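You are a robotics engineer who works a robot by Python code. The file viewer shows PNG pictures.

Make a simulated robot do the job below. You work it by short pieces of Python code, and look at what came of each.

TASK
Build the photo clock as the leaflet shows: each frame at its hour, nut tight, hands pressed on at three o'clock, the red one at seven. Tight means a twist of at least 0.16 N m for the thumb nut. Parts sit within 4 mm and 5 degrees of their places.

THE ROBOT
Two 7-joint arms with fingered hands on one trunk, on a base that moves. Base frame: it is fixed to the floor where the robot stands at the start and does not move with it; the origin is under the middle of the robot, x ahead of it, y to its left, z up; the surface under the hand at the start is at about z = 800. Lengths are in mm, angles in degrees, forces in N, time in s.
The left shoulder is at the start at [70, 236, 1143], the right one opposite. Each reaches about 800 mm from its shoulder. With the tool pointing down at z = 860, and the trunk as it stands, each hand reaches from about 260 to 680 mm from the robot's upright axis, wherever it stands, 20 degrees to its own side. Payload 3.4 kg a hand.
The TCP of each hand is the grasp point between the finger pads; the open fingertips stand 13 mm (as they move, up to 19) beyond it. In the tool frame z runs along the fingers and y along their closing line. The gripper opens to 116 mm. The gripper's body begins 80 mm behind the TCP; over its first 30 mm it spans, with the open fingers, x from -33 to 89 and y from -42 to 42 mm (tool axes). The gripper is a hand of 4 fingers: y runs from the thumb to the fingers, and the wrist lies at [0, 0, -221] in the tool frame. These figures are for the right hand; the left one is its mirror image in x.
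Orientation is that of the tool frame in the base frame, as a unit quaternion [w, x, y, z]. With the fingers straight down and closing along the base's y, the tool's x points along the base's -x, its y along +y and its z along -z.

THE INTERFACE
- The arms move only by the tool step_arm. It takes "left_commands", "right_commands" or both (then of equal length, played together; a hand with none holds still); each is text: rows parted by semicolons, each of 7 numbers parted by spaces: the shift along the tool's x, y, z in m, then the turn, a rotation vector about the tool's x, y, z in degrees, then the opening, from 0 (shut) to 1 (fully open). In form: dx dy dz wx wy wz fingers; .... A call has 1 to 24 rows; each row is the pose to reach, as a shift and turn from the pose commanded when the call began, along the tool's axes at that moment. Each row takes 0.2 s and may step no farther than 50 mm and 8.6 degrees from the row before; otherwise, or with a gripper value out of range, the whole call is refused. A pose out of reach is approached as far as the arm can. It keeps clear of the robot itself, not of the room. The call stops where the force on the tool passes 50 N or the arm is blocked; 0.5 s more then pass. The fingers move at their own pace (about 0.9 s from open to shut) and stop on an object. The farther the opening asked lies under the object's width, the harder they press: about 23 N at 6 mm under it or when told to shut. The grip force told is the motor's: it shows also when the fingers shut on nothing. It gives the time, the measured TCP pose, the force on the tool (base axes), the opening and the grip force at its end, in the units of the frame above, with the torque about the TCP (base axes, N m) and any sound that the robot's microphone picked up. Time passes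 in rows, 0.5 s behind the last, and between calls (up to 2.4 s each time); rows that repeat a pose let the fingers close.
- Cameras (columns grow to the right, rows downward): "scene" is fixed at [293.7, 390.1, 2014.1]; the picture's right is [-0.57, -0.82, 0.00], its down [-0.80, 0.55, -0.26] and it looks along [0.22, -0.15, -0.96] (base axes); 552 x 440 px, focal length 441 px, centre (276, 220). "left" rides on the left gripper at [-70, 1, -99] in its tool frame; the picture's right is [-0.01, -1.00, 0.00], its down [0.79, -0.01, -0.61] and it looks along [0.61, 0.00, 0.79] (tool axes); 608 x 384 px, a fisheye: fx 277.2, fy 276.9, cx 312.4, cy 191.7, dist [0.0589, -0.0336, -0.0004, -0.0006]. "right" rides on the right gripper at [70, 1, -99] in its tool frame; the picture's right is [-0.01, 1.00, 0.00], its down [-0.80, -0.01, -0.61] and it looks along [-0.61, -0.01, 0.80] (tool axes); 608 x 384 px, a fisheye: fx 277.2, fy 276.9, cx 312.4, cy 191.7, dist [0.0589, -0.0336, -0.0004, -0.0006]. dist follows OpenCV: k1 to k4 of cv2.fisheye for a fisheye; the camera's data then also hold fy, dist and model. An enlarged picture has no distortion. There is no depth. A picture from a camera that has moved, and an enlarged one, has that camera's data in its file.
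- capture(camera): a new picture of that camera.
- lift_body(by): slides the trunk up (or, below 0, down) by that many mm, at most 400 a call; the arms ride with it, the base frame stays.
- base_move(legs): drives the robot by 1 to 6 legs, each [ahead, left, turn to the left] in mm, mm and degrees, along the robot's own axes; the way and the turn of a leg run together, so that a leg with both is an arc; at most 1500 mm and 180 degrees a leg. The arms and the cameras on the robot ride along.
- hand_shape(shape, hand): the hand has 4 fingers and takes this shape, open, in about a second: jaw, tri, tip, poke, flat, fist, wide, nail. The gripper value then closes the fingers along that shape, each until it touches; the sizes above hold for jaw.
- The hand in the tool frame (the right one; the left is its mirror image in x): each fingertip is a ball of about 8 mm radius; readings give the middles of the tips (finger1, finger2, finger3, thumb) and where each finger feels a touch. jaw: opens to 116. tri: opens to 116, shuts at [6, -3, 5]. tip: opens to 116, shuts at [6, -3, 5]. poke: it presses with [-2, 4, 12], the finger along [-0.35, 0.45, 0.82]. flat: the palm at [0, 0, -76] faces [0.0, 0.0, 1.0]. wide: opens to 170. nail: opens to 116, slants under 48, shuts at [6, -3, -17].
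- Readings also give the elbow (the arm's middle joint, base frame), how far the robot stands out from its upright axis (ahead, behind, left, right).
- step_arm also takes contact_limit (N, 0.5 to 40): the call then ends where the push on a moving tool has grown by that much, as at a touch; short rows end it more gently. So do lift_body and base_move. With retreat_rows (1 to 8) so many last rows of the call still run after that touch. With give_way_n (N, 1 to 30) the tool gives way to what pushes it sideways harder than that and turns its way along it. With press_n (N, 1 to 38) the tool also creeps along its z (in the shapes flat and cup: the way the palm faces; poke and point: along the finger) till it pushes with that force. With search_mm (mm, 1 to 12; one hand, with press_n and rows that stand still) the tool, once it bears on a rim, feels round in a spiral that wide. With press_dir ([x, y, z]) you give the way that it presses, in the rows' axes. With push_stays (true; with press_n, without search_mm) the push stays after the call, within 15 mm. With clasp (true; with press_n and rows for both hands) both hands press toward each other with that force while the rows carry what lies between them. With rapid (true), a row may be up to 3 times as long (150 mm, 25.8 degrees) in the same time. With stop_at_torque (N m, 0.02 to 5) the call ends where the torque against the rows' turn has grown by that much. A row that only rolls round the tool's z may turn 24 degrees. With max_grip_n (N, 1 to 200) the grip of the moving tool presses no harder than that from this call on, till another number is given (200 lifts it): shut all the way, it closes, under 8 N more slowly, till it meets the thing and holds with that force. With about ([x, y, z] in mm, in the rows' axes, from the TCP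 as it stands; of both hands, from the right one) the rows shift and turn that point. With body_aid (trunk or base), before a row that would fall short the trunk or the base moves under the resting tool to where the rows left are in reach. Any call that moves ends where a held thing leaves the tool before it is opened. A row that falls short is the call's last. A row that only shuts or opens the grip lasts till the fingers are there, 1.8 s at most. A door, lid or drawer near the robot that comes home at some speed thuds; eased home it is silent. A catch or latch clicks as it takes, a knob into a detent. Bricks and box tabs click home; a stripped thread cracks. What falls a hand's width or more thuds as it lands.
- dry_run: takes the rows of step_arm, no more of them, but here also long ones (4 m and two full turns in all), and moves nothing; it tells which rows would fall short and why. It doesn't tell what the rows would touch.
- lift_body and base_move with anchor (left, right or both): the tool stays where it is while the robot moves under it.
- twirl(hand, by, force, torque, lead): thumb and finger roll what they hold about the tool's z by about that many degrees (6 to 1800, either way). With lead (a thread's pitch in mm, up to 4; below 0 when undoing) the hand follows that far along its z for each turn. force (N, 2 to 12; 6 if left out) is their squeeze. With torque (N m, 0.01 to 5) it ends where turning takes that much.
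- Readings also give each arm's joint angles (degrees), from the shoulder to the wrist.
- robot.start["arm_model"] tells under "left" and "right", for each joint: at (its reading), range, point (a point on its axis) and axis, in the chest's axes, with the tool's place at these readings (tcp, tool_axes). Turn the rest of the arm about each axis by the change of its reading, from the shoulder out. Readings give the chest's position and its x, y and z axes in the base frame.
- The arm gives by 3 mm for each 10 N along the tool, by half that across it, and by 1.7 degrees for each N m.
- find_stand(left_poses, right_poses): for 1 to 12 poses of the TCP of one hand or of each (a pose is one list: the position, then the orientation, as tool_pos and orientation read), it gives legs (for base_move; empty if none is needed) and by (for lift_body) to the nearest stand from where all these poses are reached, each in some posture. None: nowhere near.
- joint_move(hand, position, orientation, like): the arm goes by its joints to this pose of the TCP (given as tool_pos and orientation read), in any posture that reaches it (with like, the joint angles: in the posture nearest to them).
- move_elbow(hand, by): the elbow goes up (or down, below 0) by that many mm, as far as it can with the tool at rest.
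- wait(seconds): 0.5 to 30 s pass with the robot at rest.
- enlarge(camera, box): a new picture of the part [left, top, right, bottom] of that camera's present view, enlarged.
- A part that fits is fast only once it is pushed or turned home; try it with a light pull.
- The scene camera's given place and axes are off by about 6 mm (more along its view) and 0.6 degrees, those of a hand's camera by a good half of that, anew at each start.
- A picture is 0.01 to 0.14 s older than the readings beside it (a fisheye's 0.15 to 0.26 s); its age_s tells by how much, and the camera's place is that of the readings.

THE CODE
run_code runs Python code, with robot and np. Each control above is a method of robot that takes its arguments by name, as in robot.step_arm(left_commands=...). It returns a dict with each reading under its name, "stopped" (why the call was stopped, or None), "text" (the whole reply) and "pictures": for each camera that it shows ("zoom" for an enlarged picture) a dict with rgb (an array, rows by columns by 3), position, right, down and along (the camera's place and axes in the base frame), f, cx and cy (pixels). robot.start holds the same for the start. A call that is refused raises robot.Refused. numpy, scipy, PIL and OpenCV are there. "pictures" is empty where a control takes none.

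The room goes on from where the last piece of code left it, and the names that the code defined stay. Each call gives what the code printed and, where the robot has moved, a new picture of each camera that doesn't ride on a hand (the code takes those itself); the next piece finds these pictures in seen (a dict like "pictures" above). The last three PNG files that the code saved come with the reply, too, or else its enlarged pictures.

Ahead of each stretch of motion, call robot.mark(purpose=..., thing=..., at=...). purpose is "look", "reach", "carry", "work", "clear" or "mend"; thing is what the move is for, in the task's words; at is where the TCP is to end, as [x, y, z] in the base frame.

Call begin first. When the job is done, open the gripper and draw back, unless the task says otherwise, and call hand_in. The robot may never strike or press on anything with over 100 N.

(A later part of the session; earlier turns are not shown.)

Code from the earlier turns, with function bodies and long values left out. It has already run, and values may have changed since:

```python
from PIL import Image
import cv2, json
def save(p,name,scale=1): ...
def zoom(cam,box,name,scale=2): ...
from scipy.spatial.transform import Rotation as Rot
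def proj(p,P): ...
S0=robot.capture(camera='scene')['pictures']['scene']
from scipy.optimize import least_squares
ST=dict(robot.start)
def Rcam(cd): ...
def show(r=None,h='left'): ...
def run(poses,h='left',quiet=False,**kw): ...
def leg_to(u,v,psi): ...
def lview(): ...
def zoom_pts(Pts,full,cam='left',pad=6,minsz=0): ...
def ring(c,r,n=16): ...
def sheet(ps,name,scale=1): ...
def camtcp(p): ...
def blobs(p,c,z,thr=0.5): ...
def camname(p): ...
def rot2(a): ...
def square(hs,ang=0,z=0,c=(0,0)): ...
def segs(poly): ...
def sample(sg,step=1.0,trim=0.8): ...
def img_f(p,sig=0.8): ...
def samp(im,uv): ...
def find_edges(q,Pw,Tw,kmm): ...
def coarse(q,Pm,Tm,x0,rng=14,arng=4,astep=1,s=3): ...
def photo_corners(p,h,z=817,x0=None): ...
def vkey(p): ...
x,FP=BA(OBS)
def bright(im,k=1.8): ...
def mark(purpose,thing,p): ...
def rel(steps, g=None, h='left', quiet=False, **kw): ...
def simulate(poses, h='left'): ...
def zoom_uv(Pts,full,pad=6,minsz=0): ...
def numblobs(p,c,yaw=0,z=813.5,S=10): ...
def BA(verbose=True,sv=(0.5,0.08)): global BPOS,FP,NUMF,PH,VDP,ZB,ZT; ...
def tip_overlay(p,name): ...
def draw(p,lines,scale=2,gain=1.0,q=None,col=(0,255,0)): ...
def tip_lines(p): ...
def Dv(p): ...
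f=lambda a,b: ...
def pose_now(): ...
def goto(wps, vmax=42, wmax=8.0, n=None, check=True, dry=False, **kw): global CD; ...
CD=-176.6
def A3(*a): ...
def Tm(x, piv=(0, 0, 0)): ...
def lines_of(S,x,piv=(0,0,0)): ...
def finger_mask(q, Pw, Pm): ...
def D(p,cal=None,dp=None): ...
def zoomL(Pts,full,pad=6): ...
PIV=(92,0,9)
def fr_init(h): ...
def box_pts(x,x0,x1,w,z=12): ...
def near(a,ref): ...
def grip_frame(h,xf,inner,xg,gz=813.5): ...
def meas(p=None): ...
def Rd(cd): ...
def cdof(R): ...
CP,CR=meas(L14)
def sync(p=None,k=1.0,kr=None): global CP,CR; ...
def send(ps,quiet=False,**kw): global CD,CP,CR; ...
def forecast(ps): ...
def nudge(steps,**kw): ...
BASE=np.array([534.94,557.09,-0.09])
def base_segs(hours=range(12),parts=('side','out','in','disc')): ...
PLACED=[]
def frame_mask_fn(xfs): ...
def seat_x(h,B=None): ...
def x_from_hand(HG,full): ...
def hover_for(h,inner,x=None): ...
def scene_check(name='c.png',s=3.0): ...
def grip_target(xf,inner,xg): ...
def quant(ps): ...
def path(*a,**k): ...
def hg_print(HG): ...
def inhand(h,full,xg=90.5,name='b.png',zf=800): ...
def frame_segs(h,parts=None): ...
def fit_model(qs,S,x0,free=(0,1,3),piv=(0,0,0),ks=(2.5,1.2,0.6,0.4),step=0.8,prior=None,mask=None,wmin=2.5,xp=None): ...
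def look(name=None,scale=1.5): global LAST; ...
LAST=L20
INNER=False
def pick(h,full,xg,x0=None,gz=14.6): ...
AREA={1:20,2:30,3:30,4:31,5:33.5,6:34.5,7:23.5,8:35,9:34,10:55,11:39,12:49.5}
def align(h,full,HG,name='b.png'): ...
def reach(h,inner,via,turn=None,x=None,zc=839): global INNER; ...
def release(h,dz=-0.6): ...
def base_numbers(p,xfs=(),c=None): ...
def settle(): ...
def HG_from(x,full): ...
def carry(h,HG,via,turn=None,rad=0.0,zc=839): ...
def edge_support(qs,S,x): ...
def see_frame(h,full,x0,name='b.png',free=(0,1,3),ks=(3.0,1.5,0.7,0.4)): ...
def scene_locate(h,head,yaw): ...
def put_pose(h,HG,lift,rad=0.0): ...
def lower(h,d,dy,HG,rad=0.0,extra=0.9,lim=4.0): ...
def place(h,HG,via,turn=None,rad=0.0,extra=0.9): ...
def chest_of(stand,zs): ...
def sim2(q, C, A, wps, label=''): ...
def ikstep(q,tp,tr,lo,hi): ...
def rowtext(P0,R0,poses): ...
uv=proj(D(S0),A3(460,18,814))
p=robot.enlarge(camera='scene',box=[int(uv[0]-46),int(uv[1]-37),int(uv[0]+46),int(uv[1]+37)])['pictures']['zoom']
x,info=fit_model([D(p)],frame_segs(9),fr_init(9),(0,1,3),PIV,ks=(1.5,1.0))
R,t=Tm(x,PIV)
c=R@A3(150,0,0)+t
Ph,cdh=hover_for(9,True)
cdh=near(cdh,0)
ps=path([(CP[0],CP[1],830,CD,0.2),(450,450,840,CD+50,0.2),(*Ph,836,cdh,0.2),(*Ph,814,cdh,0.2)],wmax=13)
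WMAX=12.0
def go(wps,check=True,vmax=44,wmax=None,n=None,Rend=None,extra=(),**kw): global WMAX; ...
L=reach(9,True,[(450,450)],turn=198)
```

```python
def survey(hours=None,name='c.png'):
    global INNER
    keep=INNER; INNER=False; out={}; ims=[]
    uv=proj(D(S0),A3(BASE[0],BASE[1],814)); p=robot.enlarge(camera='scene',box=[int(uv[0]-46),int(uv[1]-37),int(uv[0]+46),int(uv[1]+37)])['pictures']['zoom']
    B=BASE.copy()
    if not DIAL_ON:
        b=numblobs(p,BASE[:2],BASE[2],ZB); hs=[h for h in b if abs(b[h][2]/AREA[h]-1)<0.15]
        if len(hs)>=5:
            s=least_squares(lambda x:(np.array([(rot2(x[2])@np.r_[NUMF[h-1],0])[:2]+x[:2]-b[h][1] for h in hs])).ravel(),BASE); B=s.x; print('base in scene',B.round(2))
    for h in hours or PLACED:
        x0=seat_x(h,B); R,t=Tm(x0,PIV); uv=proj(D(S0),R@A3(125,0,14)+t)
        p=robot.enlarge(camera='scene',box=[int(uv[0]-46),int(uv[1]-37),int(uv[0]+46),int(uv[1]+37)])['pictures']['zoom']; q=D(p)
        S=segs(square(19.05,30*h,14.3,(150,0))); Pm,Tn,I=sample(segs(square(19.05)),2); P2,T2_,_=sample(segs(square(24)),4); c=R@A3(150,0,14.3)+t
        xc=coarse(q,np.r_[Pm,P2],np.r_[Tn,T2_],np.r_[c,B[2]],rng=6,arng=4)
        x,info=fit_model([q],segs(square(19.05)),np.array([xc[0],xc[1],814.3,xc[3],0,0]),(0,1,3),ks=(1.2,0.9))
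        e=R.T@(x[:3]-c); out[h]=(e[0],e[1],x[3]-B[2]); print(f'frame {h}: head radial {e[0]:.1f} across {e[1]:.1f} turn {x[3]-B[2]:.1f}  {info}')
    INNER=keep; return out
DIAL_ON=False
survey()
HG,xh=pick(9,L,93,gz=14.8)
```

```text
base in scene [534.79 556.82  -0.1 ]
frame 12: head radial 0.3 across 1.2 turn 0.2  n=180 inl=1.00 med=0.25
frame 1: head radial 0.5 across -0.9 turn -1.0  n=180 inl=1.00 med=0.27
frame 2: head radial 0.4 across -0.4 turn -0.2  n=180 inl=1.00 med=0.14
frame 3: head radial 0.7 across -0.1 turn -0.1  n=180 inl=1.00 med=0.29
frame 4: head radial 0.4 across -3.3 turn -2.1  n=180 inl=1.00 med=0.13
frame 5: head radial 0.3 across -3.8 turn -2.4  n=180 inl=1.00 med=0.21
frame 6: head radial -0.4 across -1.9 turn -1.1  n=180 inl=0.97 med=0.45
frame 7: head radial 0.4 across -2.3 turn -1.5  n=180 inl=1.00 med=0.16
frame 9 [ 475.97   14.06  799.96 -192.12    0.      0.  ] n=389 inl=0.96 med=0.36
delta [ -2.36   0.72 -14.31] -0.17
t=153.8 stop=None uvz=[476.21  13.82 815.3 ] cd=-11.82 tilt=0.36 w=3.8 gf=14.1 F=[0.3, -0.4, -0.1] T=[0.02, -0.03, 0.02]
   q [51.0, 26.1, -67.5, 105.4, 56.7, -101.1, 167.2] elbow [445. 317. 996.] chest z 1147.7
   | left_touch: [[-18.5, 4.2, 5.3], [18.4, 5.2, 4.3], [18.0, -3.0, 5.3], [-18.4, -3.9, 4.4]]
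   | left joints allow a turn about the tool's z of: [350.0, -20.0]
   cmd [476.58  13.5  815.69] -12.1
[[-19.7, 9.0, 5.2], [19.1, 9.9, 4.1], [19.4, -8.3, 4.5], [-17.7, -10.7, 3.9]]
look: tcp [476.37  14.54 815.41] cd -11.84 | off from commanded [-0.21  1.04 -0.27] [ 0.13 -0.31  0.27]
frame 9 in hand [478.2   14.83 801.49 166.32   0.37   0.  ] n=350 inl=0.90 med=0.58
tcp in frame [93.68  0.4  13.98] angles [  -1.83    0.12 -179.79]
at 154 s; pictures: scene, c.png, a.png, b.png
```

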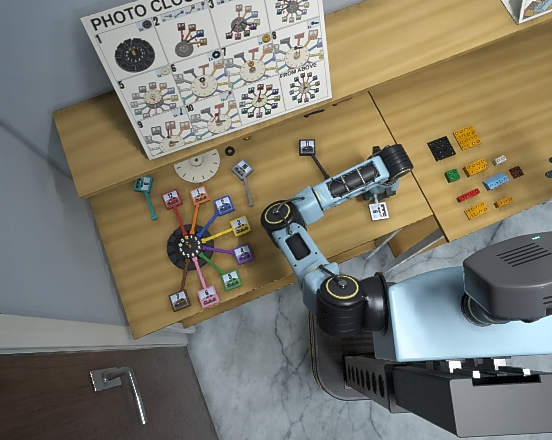

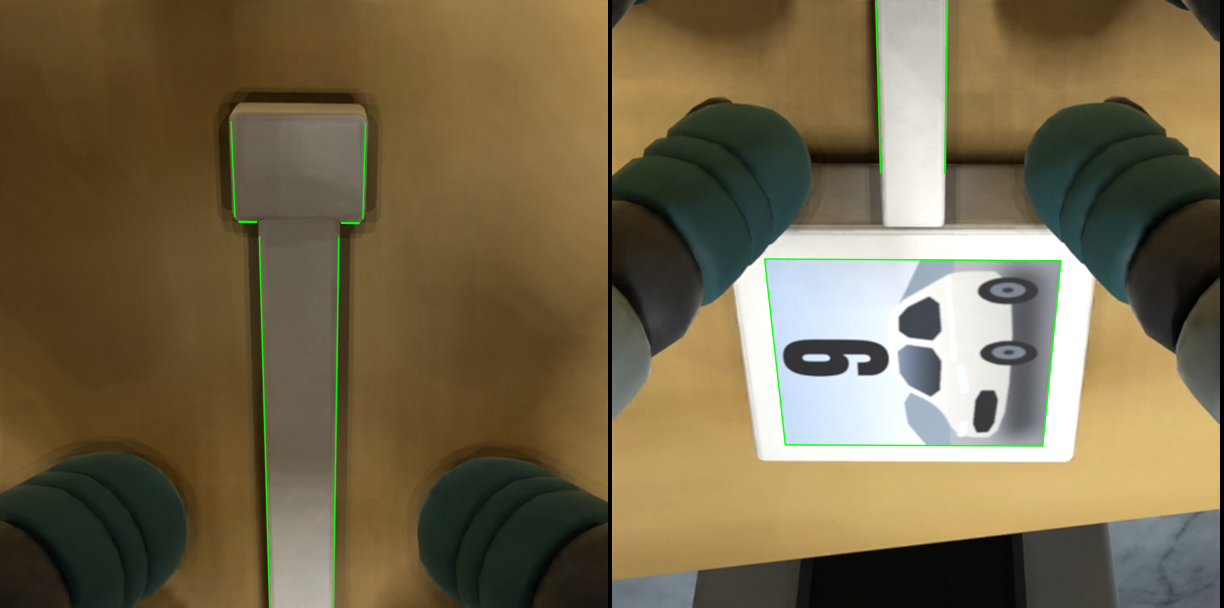

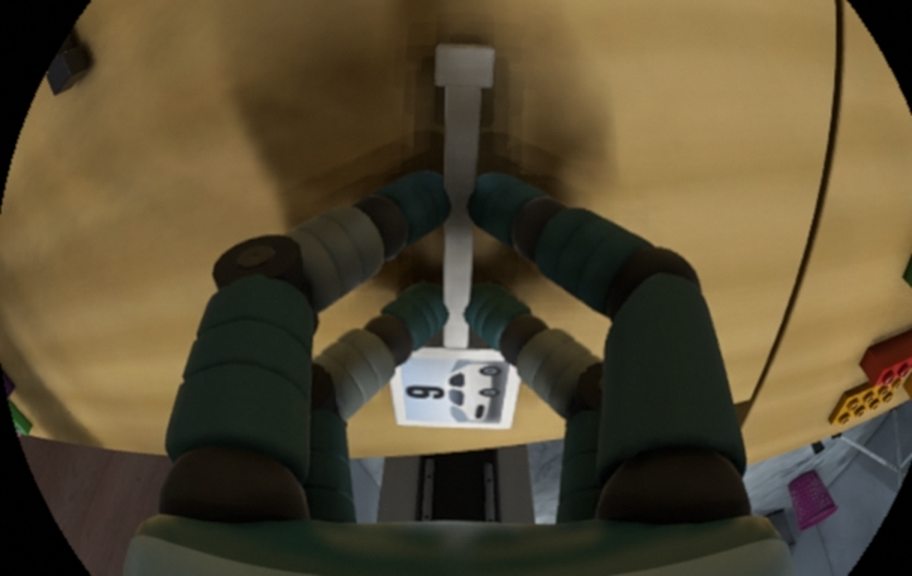

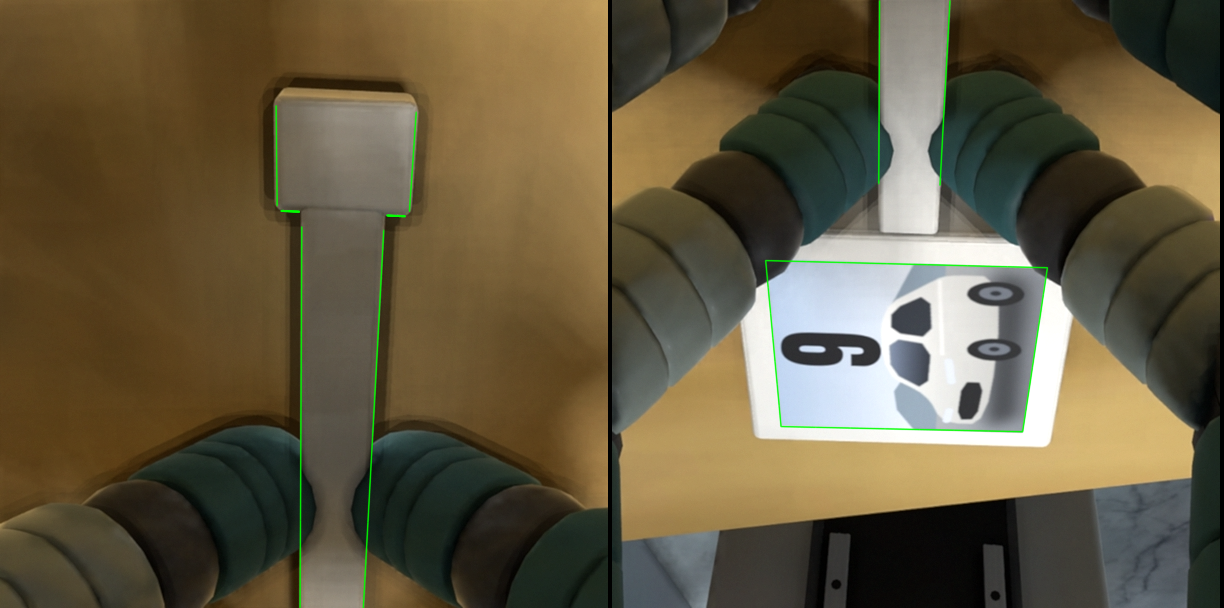

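```python
ok=place(9,HG,[(455,400),(452,560),(480,645)],rad=-0.1,extra=0.3); print(ok)
```

```text
put [534.4 650.7 827.4] -88.1 turn -76.0
forecast: rows 20 shelf clearance 88 at [ 534.  651. 1051.] max v 687 q7 -12..167 end q [ 47. 107. -82.  77. 111. -61. -12.] elbow [ 279.  559. 1187.] err 0.0
t=158.8 stop=None uvz=[538.15 649.83 826.2 ] cd=-88.32 tilt=0.23 w=4.0 gf=14.0 F=[-0.1, 0.0, -0.8] T=[-0.03, -0.02, -0.01]
   q [46.8, 106.5, -81.4, 77.4, 110.8, -61.0, -11.8] elbow [ 279.  561. 1191.] chest z 1150.3
   | left_touch: [[-17.7, 4.3, 4.9], [19.3, 5.0, 4.0], [18.1, -2.7, 4.8], [-18.4, -4.3, 4.9]]
   | left joints allow a turn about the tool's z of: [160.0, -190.0]
   cmd [534.4  650.68 827.41] -88.07
look: tcp [536.63 650.12 825.9 ] cd -88.22 | off from commanded [ 2.24 -0.56 -1.51] [-0.2   0.15 -0.15]
frame 9 [536.68 648.57 811.59  89.98   0.41   0.  ] n=343 inl=0.79 med=0.63
numerals not usable {8: 33, 9: 32, 10: 51}
Traceback (most recent call last):
  File "code67", line 13, in carry
    r=go(w,Rend=Rt); settle(); L=look('a.png'); return align(h,L,HG)
                                                       ~~~~~^^^^^^^^
  File "code57", line 19, in align
    xe,info=fit_model([D(pz)],S,xb0,(0,1,2,3),bp,ks=(1.0,0.6,0.45),mask=frame_mask_fn(occ),wmin=1.5,prior=[1,1,0.15,0.05,1,1]); print('base by edges',xe[:4].round(2),info)
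            ~~~~~~~~~^^^^^^^^^^^^^^^^^^^^^^^^^^^^^^^^^^^^^^^^^^^^^^^^^^^^^^^^^^^^^^^^^^^^^^^^^^^^^^^^^^^^^^^^^^^^^^^^^^^^^^^^^
  File "code52", line 21, in fit_model
    r=f(x); J=np.stack([(f(x+np.eye(6)[i]*0.01)-r)/0.01 for i in free],1); c=max(1,kmm*3)*(3 if it<2 else 1); w=1/(1+(r/c)**2)
  File "code52", line 19, in f
    R,t=Tm(z,piv); return np.concatenate([((proj(q,Pm[ok]@R.T+t)-e)*n).sum(1)/np.maximum(0.5,0.1*sc)*w for q,ok,e,n,w,sc in E])
                          ~~~~~~~~~~~~~~^^^^^^^^^^^^^^^^^^^^^^^^^^^^^^^^^^^^^^^^^^^^^^^^^^^^^^^^^^^^^^^^^^^^^^^^^^^^^^^^^^^^^^^
ValueError: need at least one array to concatenate
at 159 s; pictures: scene, a.png
```

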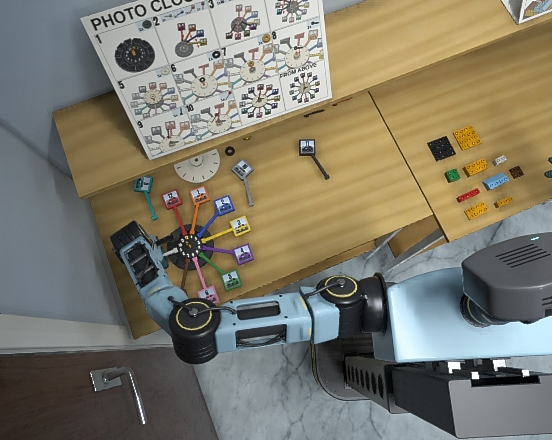

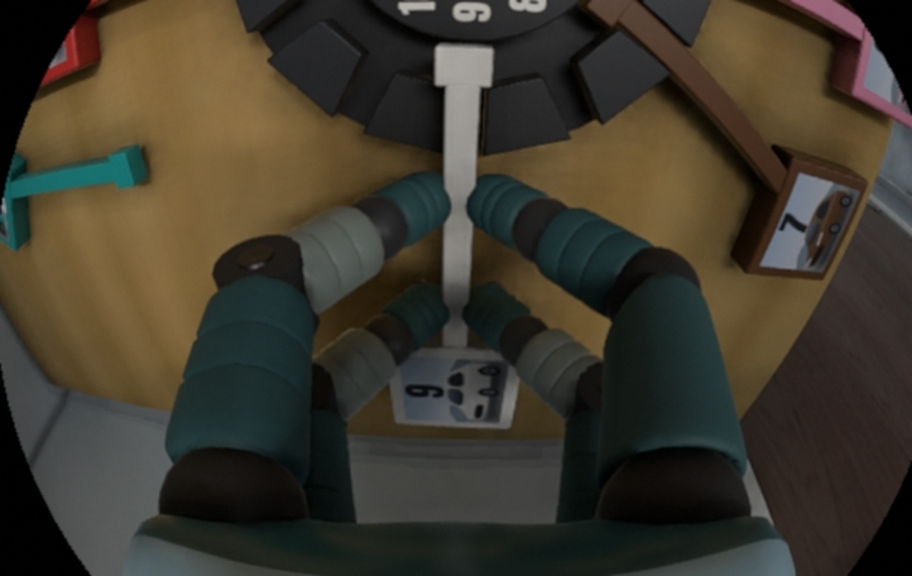

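```python
def frame_mask_fn(xfs):
    def m(q,Pw,Pm):
        ok=finger_mask(q,Pw,Pm); uv=proj(q,Pw)
        for x in xfs:
            R,t=Tm(x,PIV)
            for (a,b,w) in((34,44.5,7.2),(44,126,5.0)):
                W=np.array([R@A3(i,j,k)+t for i in(a,b) for j in(-w,w) for k in(4,13)])
                if ((W-q['position'])@q['along']).min()<15: continue
                hull=cv2.convexHull(proj(q,W).astype(np.float32))
                ok&=np.array([cv2.pointPolygonTest(hull,(float(u),float(v)),False)<0 for u,v in uv])
        C=q['position']; d=Pw-C; d/=np.linalg.norm(d,axis=1)[:,None]
        for z in np.arange(815,872,3):
            W=A3(BASE[0],BASE[1],z)-C; ok&=np.linalg.norm(W-(d@W)[:,None]*d,axis=1)>6
        return ok
    return m
d,dy,e=align(9,LAST,HG,'c.png'); print(d,dy)
assert np.abs(d[:2]).max()<3.5 and abs(dy)<2 and 10<-d[2]<17
r,(d2,dy2,e2)=lower(9,d,dy,HG,-0.1,0.2)
```

```text
frame 9 [536.68 648.57 811.59  89.98   0.41   0.  ] n=344 inl=0.79 med=0.62
base by numerals [8, 9, 10] [535.42 556.48 799.26   0.09] rms px 0.05
base by edges [535.2  557.37 799.43   0.12] n=303 inl=0.64 med=1.18
frame in slot axes: foot [-0.35 -1.41 12.63] mid-slot [-0.35 -1.45 12.51] head [-0.36 -1.66 11.83] yaw -0.13
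[ -1.5372862    0.35027365 -12.51363016] 0.12780478530339678
t=160.8 stop=None uvz=[535.03 650.12 814.5 ] cd=-88.32 tilt=0.23 w=4.4 gf=13.9 F=[0.9, -0.5, 1.0] T=[-0.02, 0.0, 0.0]
   q [46.4, 105.5, -83.0, 76.7, 111.5, -59.1, -12.2] elbow [ 283.  561. 1184.] chest z 1150.3
   | left_touch: [[-18.0, 3.4, 4.8], [19.3, 6.0, 3.3], [17.9, -3.3, 4.2], [-17.5, -4.0, 3.6]]
   | left joints allow a turn about the tool's z of: [160.0, -190.0]
   cmd [532.86 650.93 814.99] -87.94
look: tcp [535.11 650.7  813.65] cd -88.34 | off from commanded [ 2.25 -0.23 -1.34] [-0.16  0.09 -0.4 ]
frame 9 [535.59 649.07 799.37  90.09   0.18   0.  ] n=349 inl=0.84 med=0.54
base by numerals [8, 9, 10] [535.88 556.45 798.21  -0.01] rms px 0.1
base by edges [535.62 557.3  798.39   0.02] n=293 inl=0.66 med=0.97
frame in slot axes: foot [0.2  0.07 1.24] mid-slot [0.2  0.1  1.19] head [0.2  0.25 0.9 ] yaw 0.09
at 161 s; pictures: scene, c.png, b.png
```

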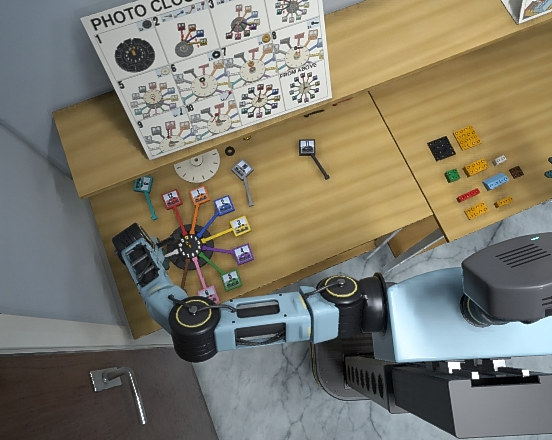

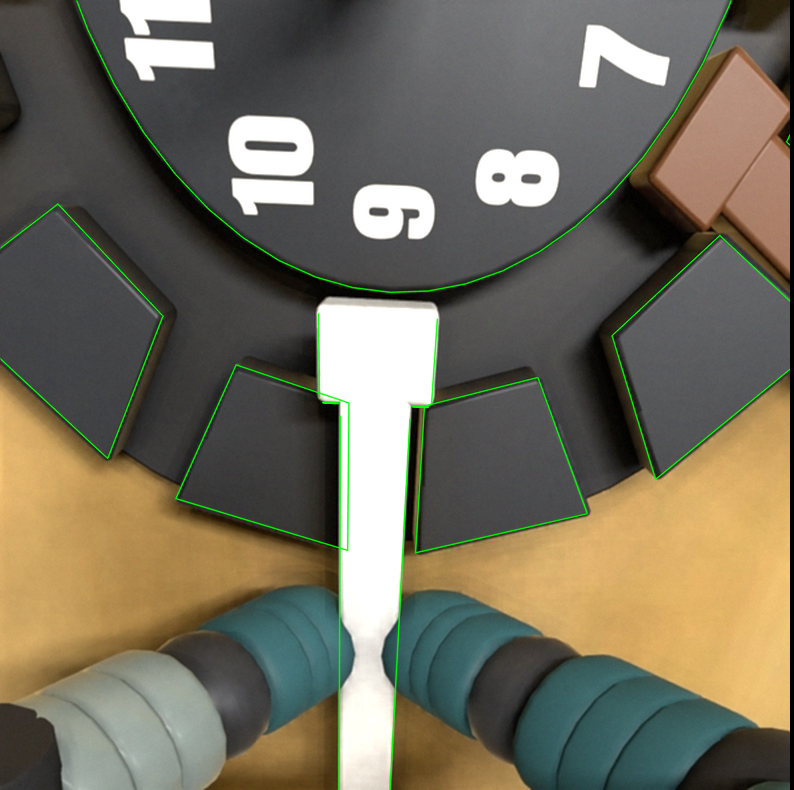

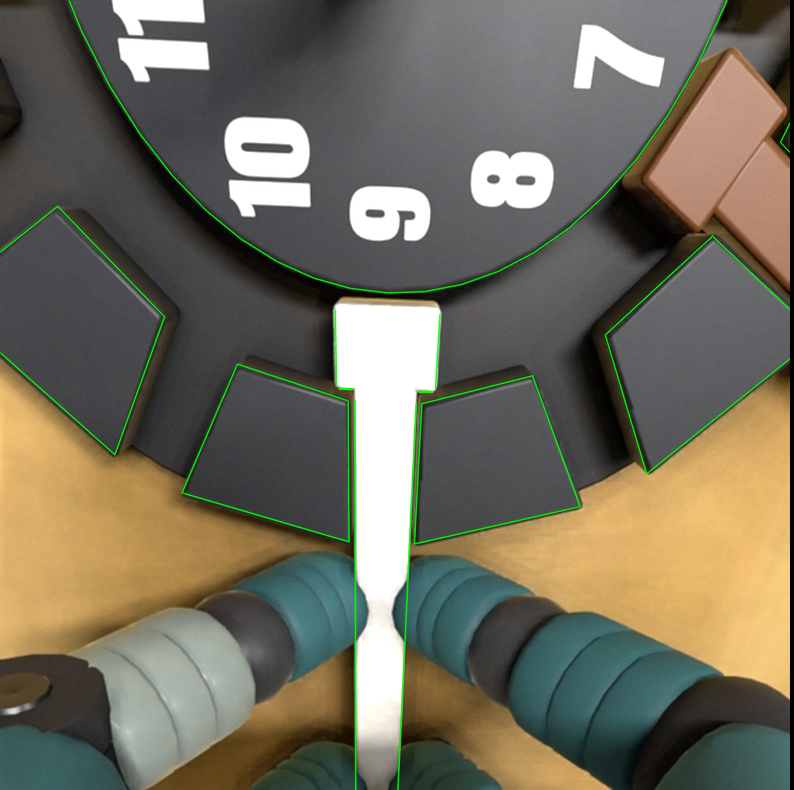

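```python
sync(LAST,0.6)
release(9,-0.3)
L=reach(10,True,[(610,630),(630,500)],zc=837)
HG,xh=pick(10,L,90.3,gz=14.7)
```

```text
let go 25.8 [1.4, 1.0, 1.1] None
hover [632.4 346.2] -188.6 turn -100.4
forecast: rows 17 shelf clearance 25 at [ 631.  450. 1058.] max v 686 q7 -59..-12 end q [ 55.  76. -67.  96.  81. -80. -59.] elbow [ 383.  513. 1107.] err 0.0
t=166.1 stop=None uvz=[633.35 345.91 829.7 ] cd=171.69 tilt=0.11 w=25.3 gf=0.1 F=[-0.3, -0.2, 0.4] T=[-0.01, 0.02, 0.01]
   q [52.5, 76.2, -63.5, 96.5, 80.2, -81.0, -59.0] elbow [ 383.  512. 1106.] chest z 1148.6
   | left joints allow a turn about the tool's z of: [110.0, -230.0]
   cmd [632.42 346.24 830.  ] -188.56
look: tcp [632.43 345.99 830.34] cd 171.67 | off from commanded [ 0.   -0.25  0.34] [ 0.16 -0.04  0.23]
frame 10 [ 633.03  346.79  799.61 -368.44    0.      0.  ] n=365 inl=0.98 med=0.57
delta [ -0.59   1.61 -15.9 ] -0.1
t=168.7 stop=None uvz=[631.33 347.34 813.  ] cd=171.22 tilt=0.23 w=5.8 gf=13.5 F=[-0.3, -0.2, -0.3] T=[0.0, 0.0, 0.01]
   q [50.9, 75.6, -64.2, 95.6, 79.5, -78.8, -59.8] elbow [ 383.  513. 1102.] chest z 1148.6
   | left_touch: [[-18.9, 5.2, 3.7], [18.1, 3.2, 3.7], [19.3, -4.5, 4.2], [-17.6, -2.9, 4.6]]
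   | left joints allow a turn about the tool's z of: [110.0, -230.0]
   cmd [631.83 347.86 814.1 ] -188.66
[[-18.8, 10.3, 4.3], [18.7, 8.6, 3.9], [19.0, -9.8, 3.9], [-18.2, -9.4, 4.1]]
look: tcp [631.92 347.61 812.95] cd 171.15 | off from commanded [ 0.1  -0.24 -1.15] [ 0.18  0.06 -0.18]
frame 10 in hand [634.64 347.48 799.07 352.43   0.13   0.  ] n=338 inl=0.91 med=0.49
tcp in frame [89.51 -0.07 13.85] angles [  1.32   0.01 179.87]
at 169 s; pictures: scene, c.png, a.png, b.png
```

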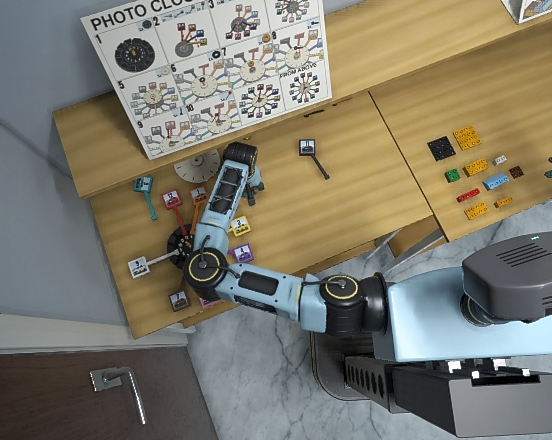

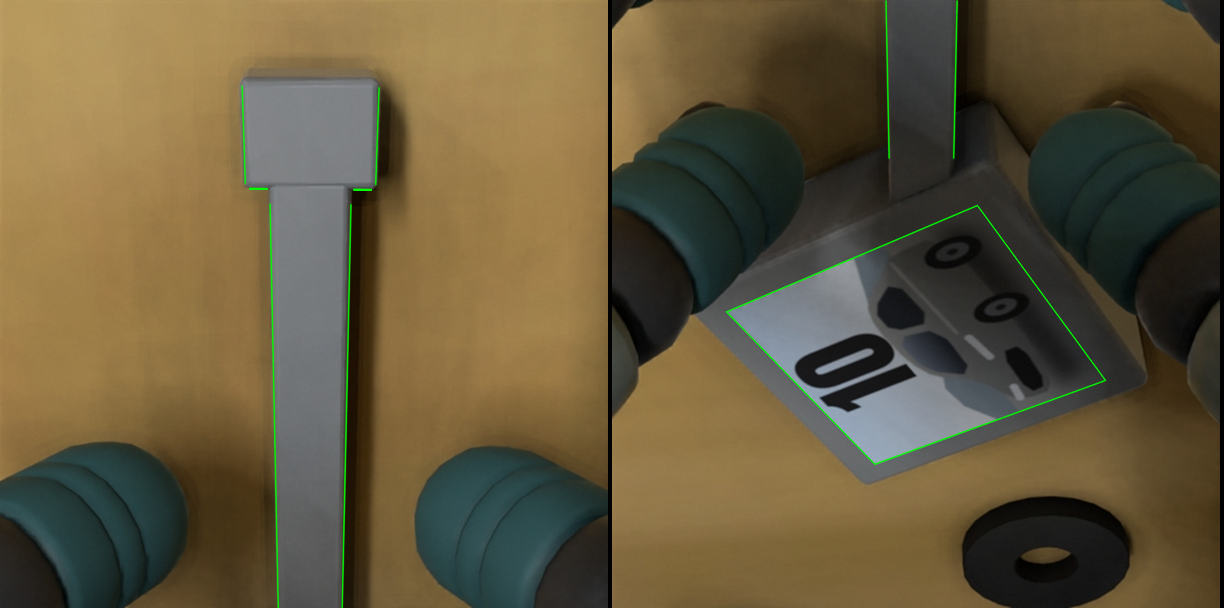

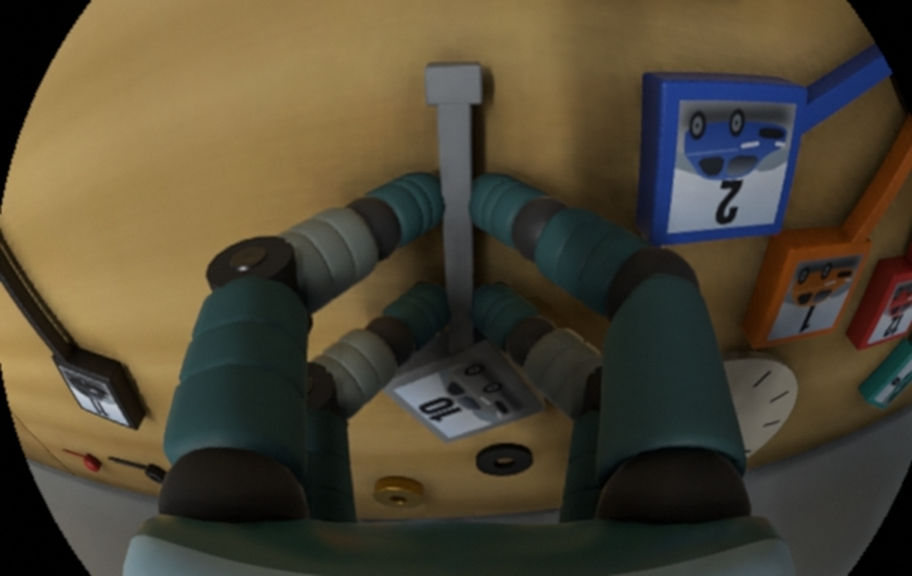

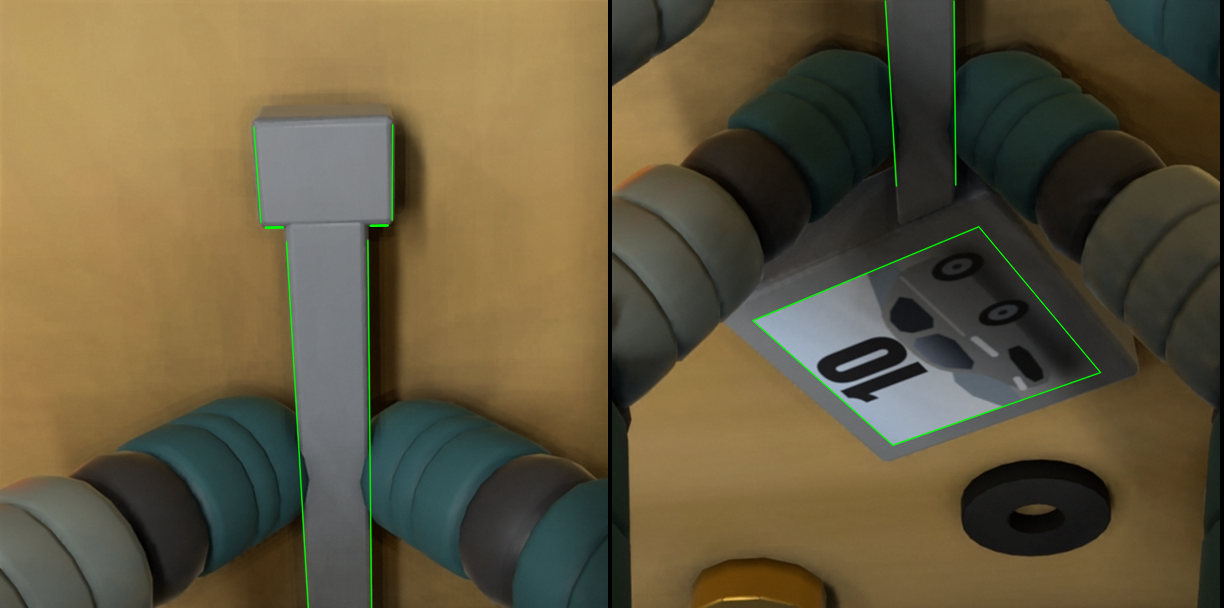

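```python
SM={'washer':[zoomL(ring([763,349,803],20),LAST)],'nut':[zoomL(ring([789,283,805],20),LAST)]}
ok=place(10,HG,[(632,480),(622,600)],rad=0.2,extra=0.3); print(ok)
```

```text
put [579.7 634.8 827.3] -121.2 turn 67.4
forecast: rows 13 shelf clearance 23 at [ 632.  490. 1060.] max v 671 q7 -60..-42 end q [ 43.  99. -72.  71. 107. -66. -42.] elbow [ 309.  556. 1165.] err 0.0
t=171.5 stop=None uvz=[580.17 634.4  826.8 ] cd=-121.11 tilt=0.16 w=5.8 gf=14.1 F=[-0.1, 1.3, 0.2] T=[-0.01, 0.02, 0.02]
   q [42.0, 99.6, -70.7, 71.0, 107.3, -66.0, -41.9] elbow [ 306.  557. 1165.] chest z 1144.3
   | left_touch: [[-19.5, 4.4, 3.6], [18.5, 3.4, 4.5], [19.4, -5.5, 3.9], [-17.9, -2.8, 3.6]]
   | left joints allow a turn about the tool's z of: [130.0, -210.0]
   cmd [579.71 634.83 827.34] -121.22
look: tcp [579.7  635.04 826.06] cd -121.12 | off from commanded [-0.02  0.21 -1.28] [-0.08  0.07  0.1 ]
frame 10 [580.56 636.76 814.31  60.21   1.79   0.  ] n=320 inl=0.68 med=0.84
base by numerals [9, 10, 11] [535.48 556.71 799.23  -0.01] rms px 0.11
base by edges [535.54 557.54 799.36   0.02] n=253 inl=0.63 med=0.92
frame in slot axes: foot [-0.48  0.61 16.67] mid-slot [-0.49  0.66 16.17] head [-0.53  0.99 13.19] yaw 0.2
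[  0.92   0.03 -16.17] -0.2
t=173.8 stop=None uvz=[580.08 635.81 814.2 ] cd=-121.11 tilt=0.11 w=5.8 gf=14.0 F=[0.3, 1.7, 2.6] T=[-0.04, -0.03, -0.05]
   q [41.3, 97.9, -71.5, 69.4, 107.5, -64.5, -42.4] elbow [ 313.  557. 1158.] chest z 1143.8
   | left_touch: [[-19.2, 4.9, 5.0], [17.9, 2.6, 4.4], [19.3, -4.4, 3.2], [-18.2, -4.1, 3.3]]
   | left joints allow a turn about the tool's z of: [130.0, -210.0]
   cmd [580.74 635.03 812.85] -121.42
look: tcp [580.52 634.93 813.7 ] cd -121.13 | off from commanded [-0.21 -0.1   0.85] [-0.09 -0.03  0.29]
frame 10 [581.98 636.78 800.18  60.14   0.1    0.  ] n=335 inl=0.89 med=0.60
base by numerals [9, 10, 11] [535.27 555.91 799.82   0.05] rms px 0.08
base by edges [535.56 556.59 799.98   0.04] n=261 inl=0.49 med=1.55
frame in slot axes: foot [ 1.02 -0.23  0.37] mid-slot [ 1.02 -0.2   0.35] head [ 1.02 -0.04  0.18] yaw 0.1
True
at 174 s; pictures: scene, a.png, c.png, b.png
```

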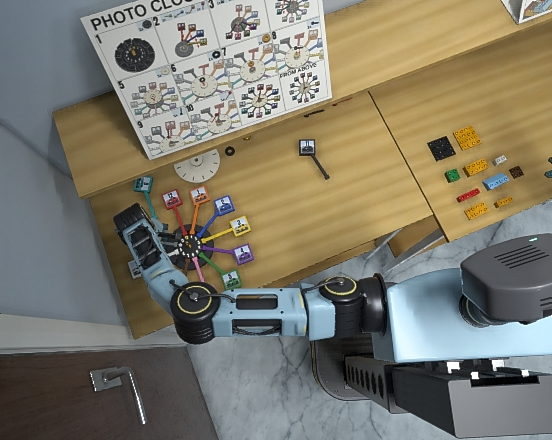

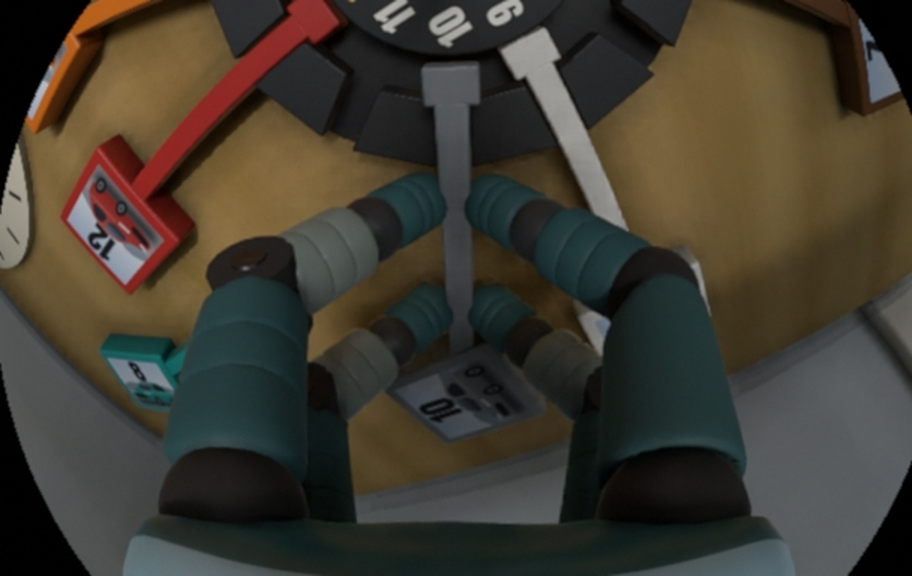

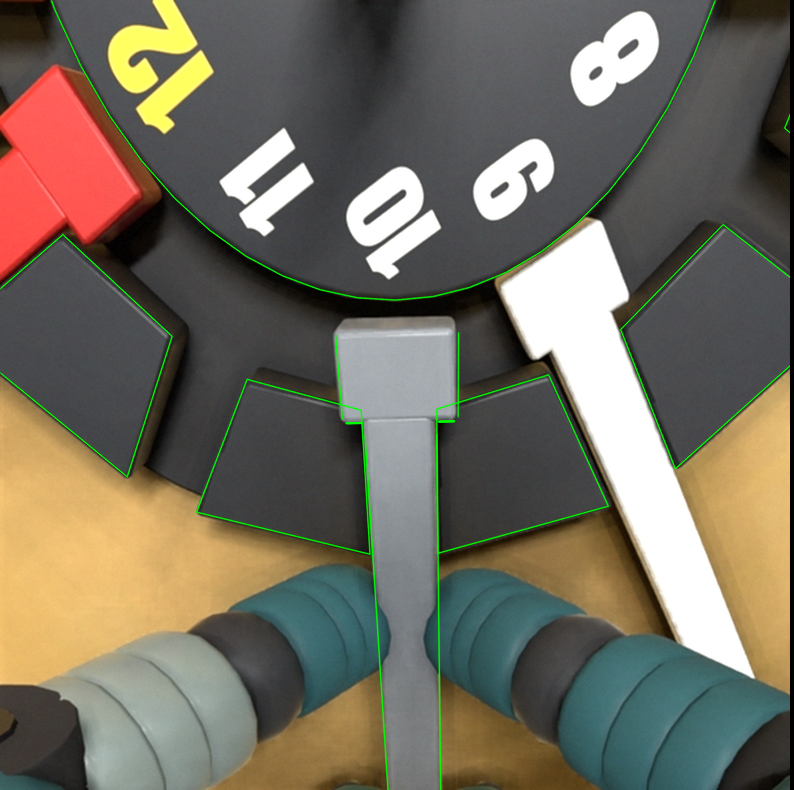

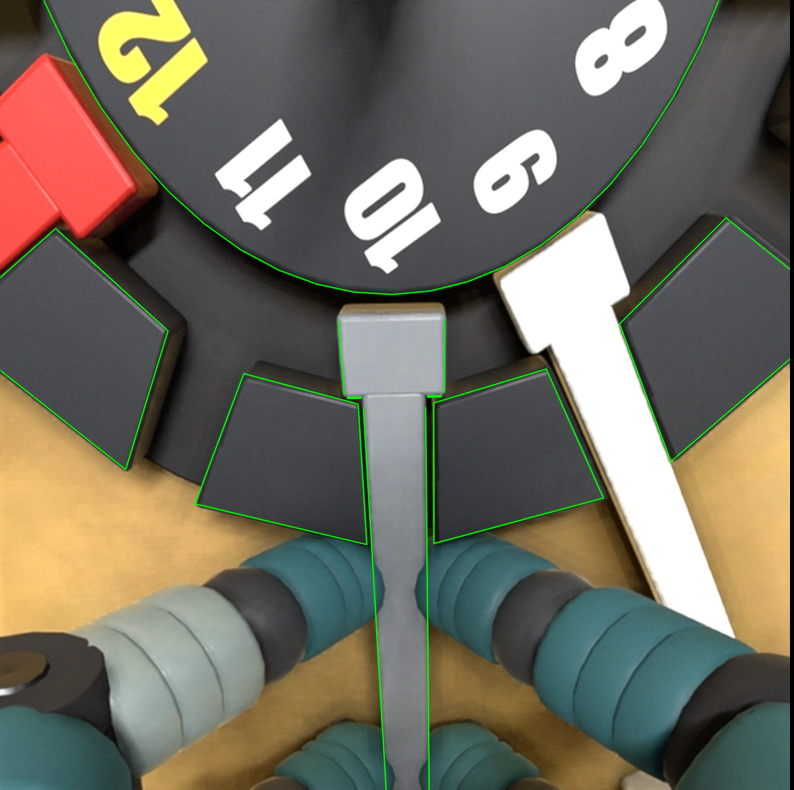

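```python
p=robot.capture(camera='scene')['pictures']['scene']; save(p,'a.png',2)
L=look('b.png')
```

```text
look: tcp [580.52 634.93 813.7 ] cd -121.13 | off from commanded [-0.21 -0.1   0.85] [-0.09 -0.03  0.29]
at 174 s; pictures: a.png, b.png
```

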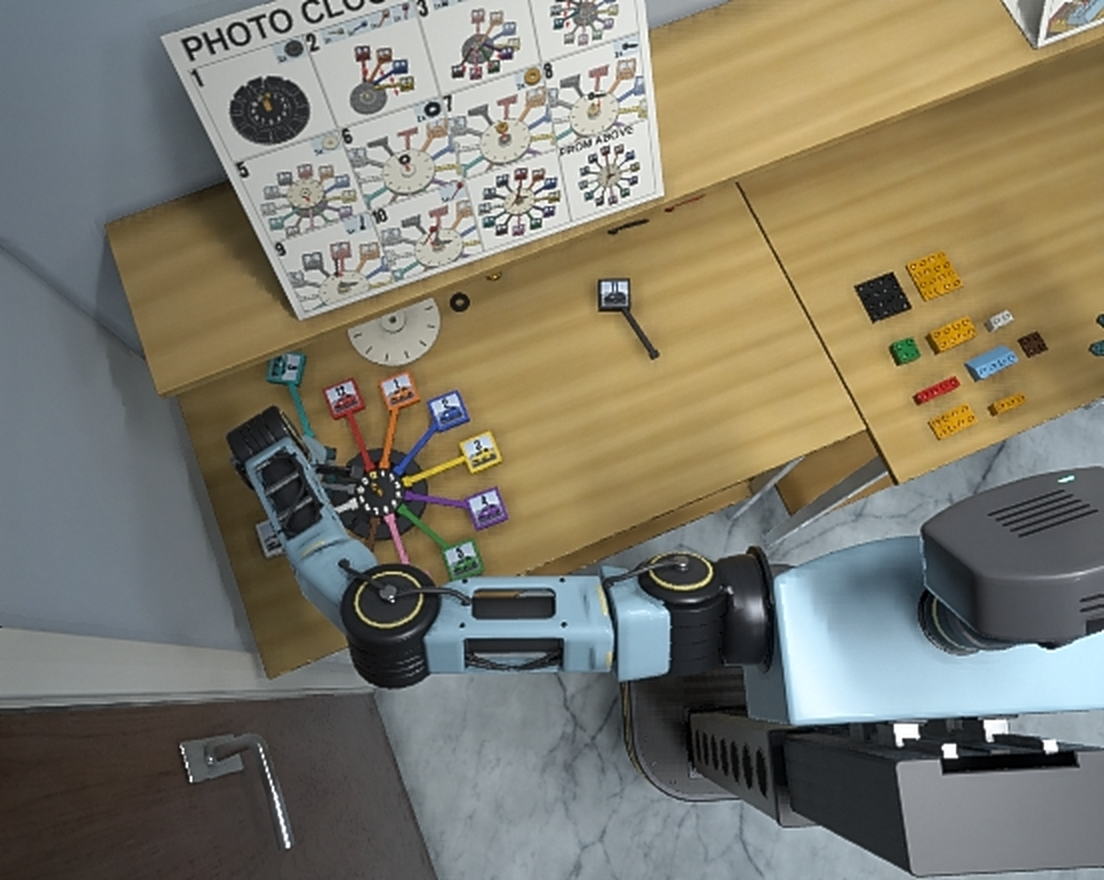

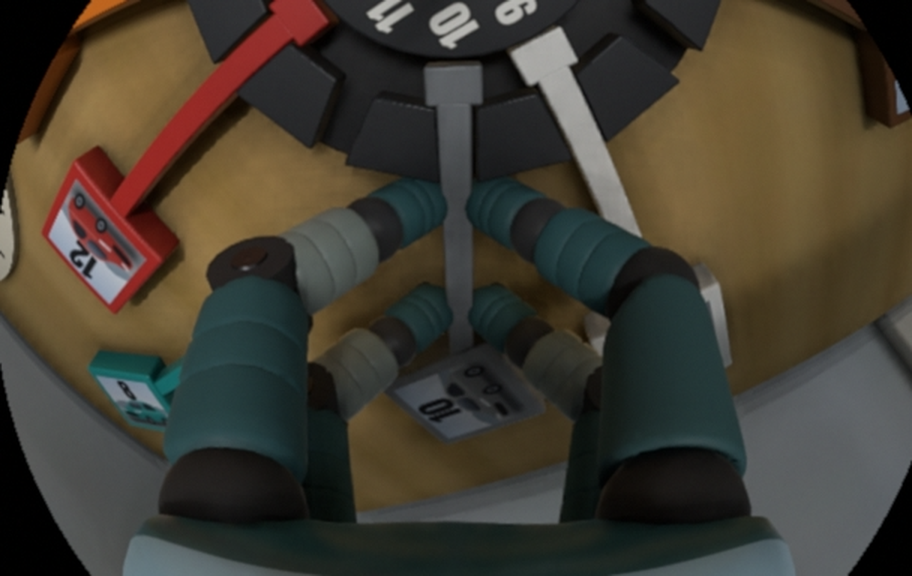

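```python
a=zoom('scene',[105,55,215,143],'a.png',2)
b=zoom('scene',[225,5,335,93],'b.png',2)
c=zoom('scene',[135,95,245,165],'c.png',2)
```

```text
at 174 s; pictures: a.png, b.png, c.png
```

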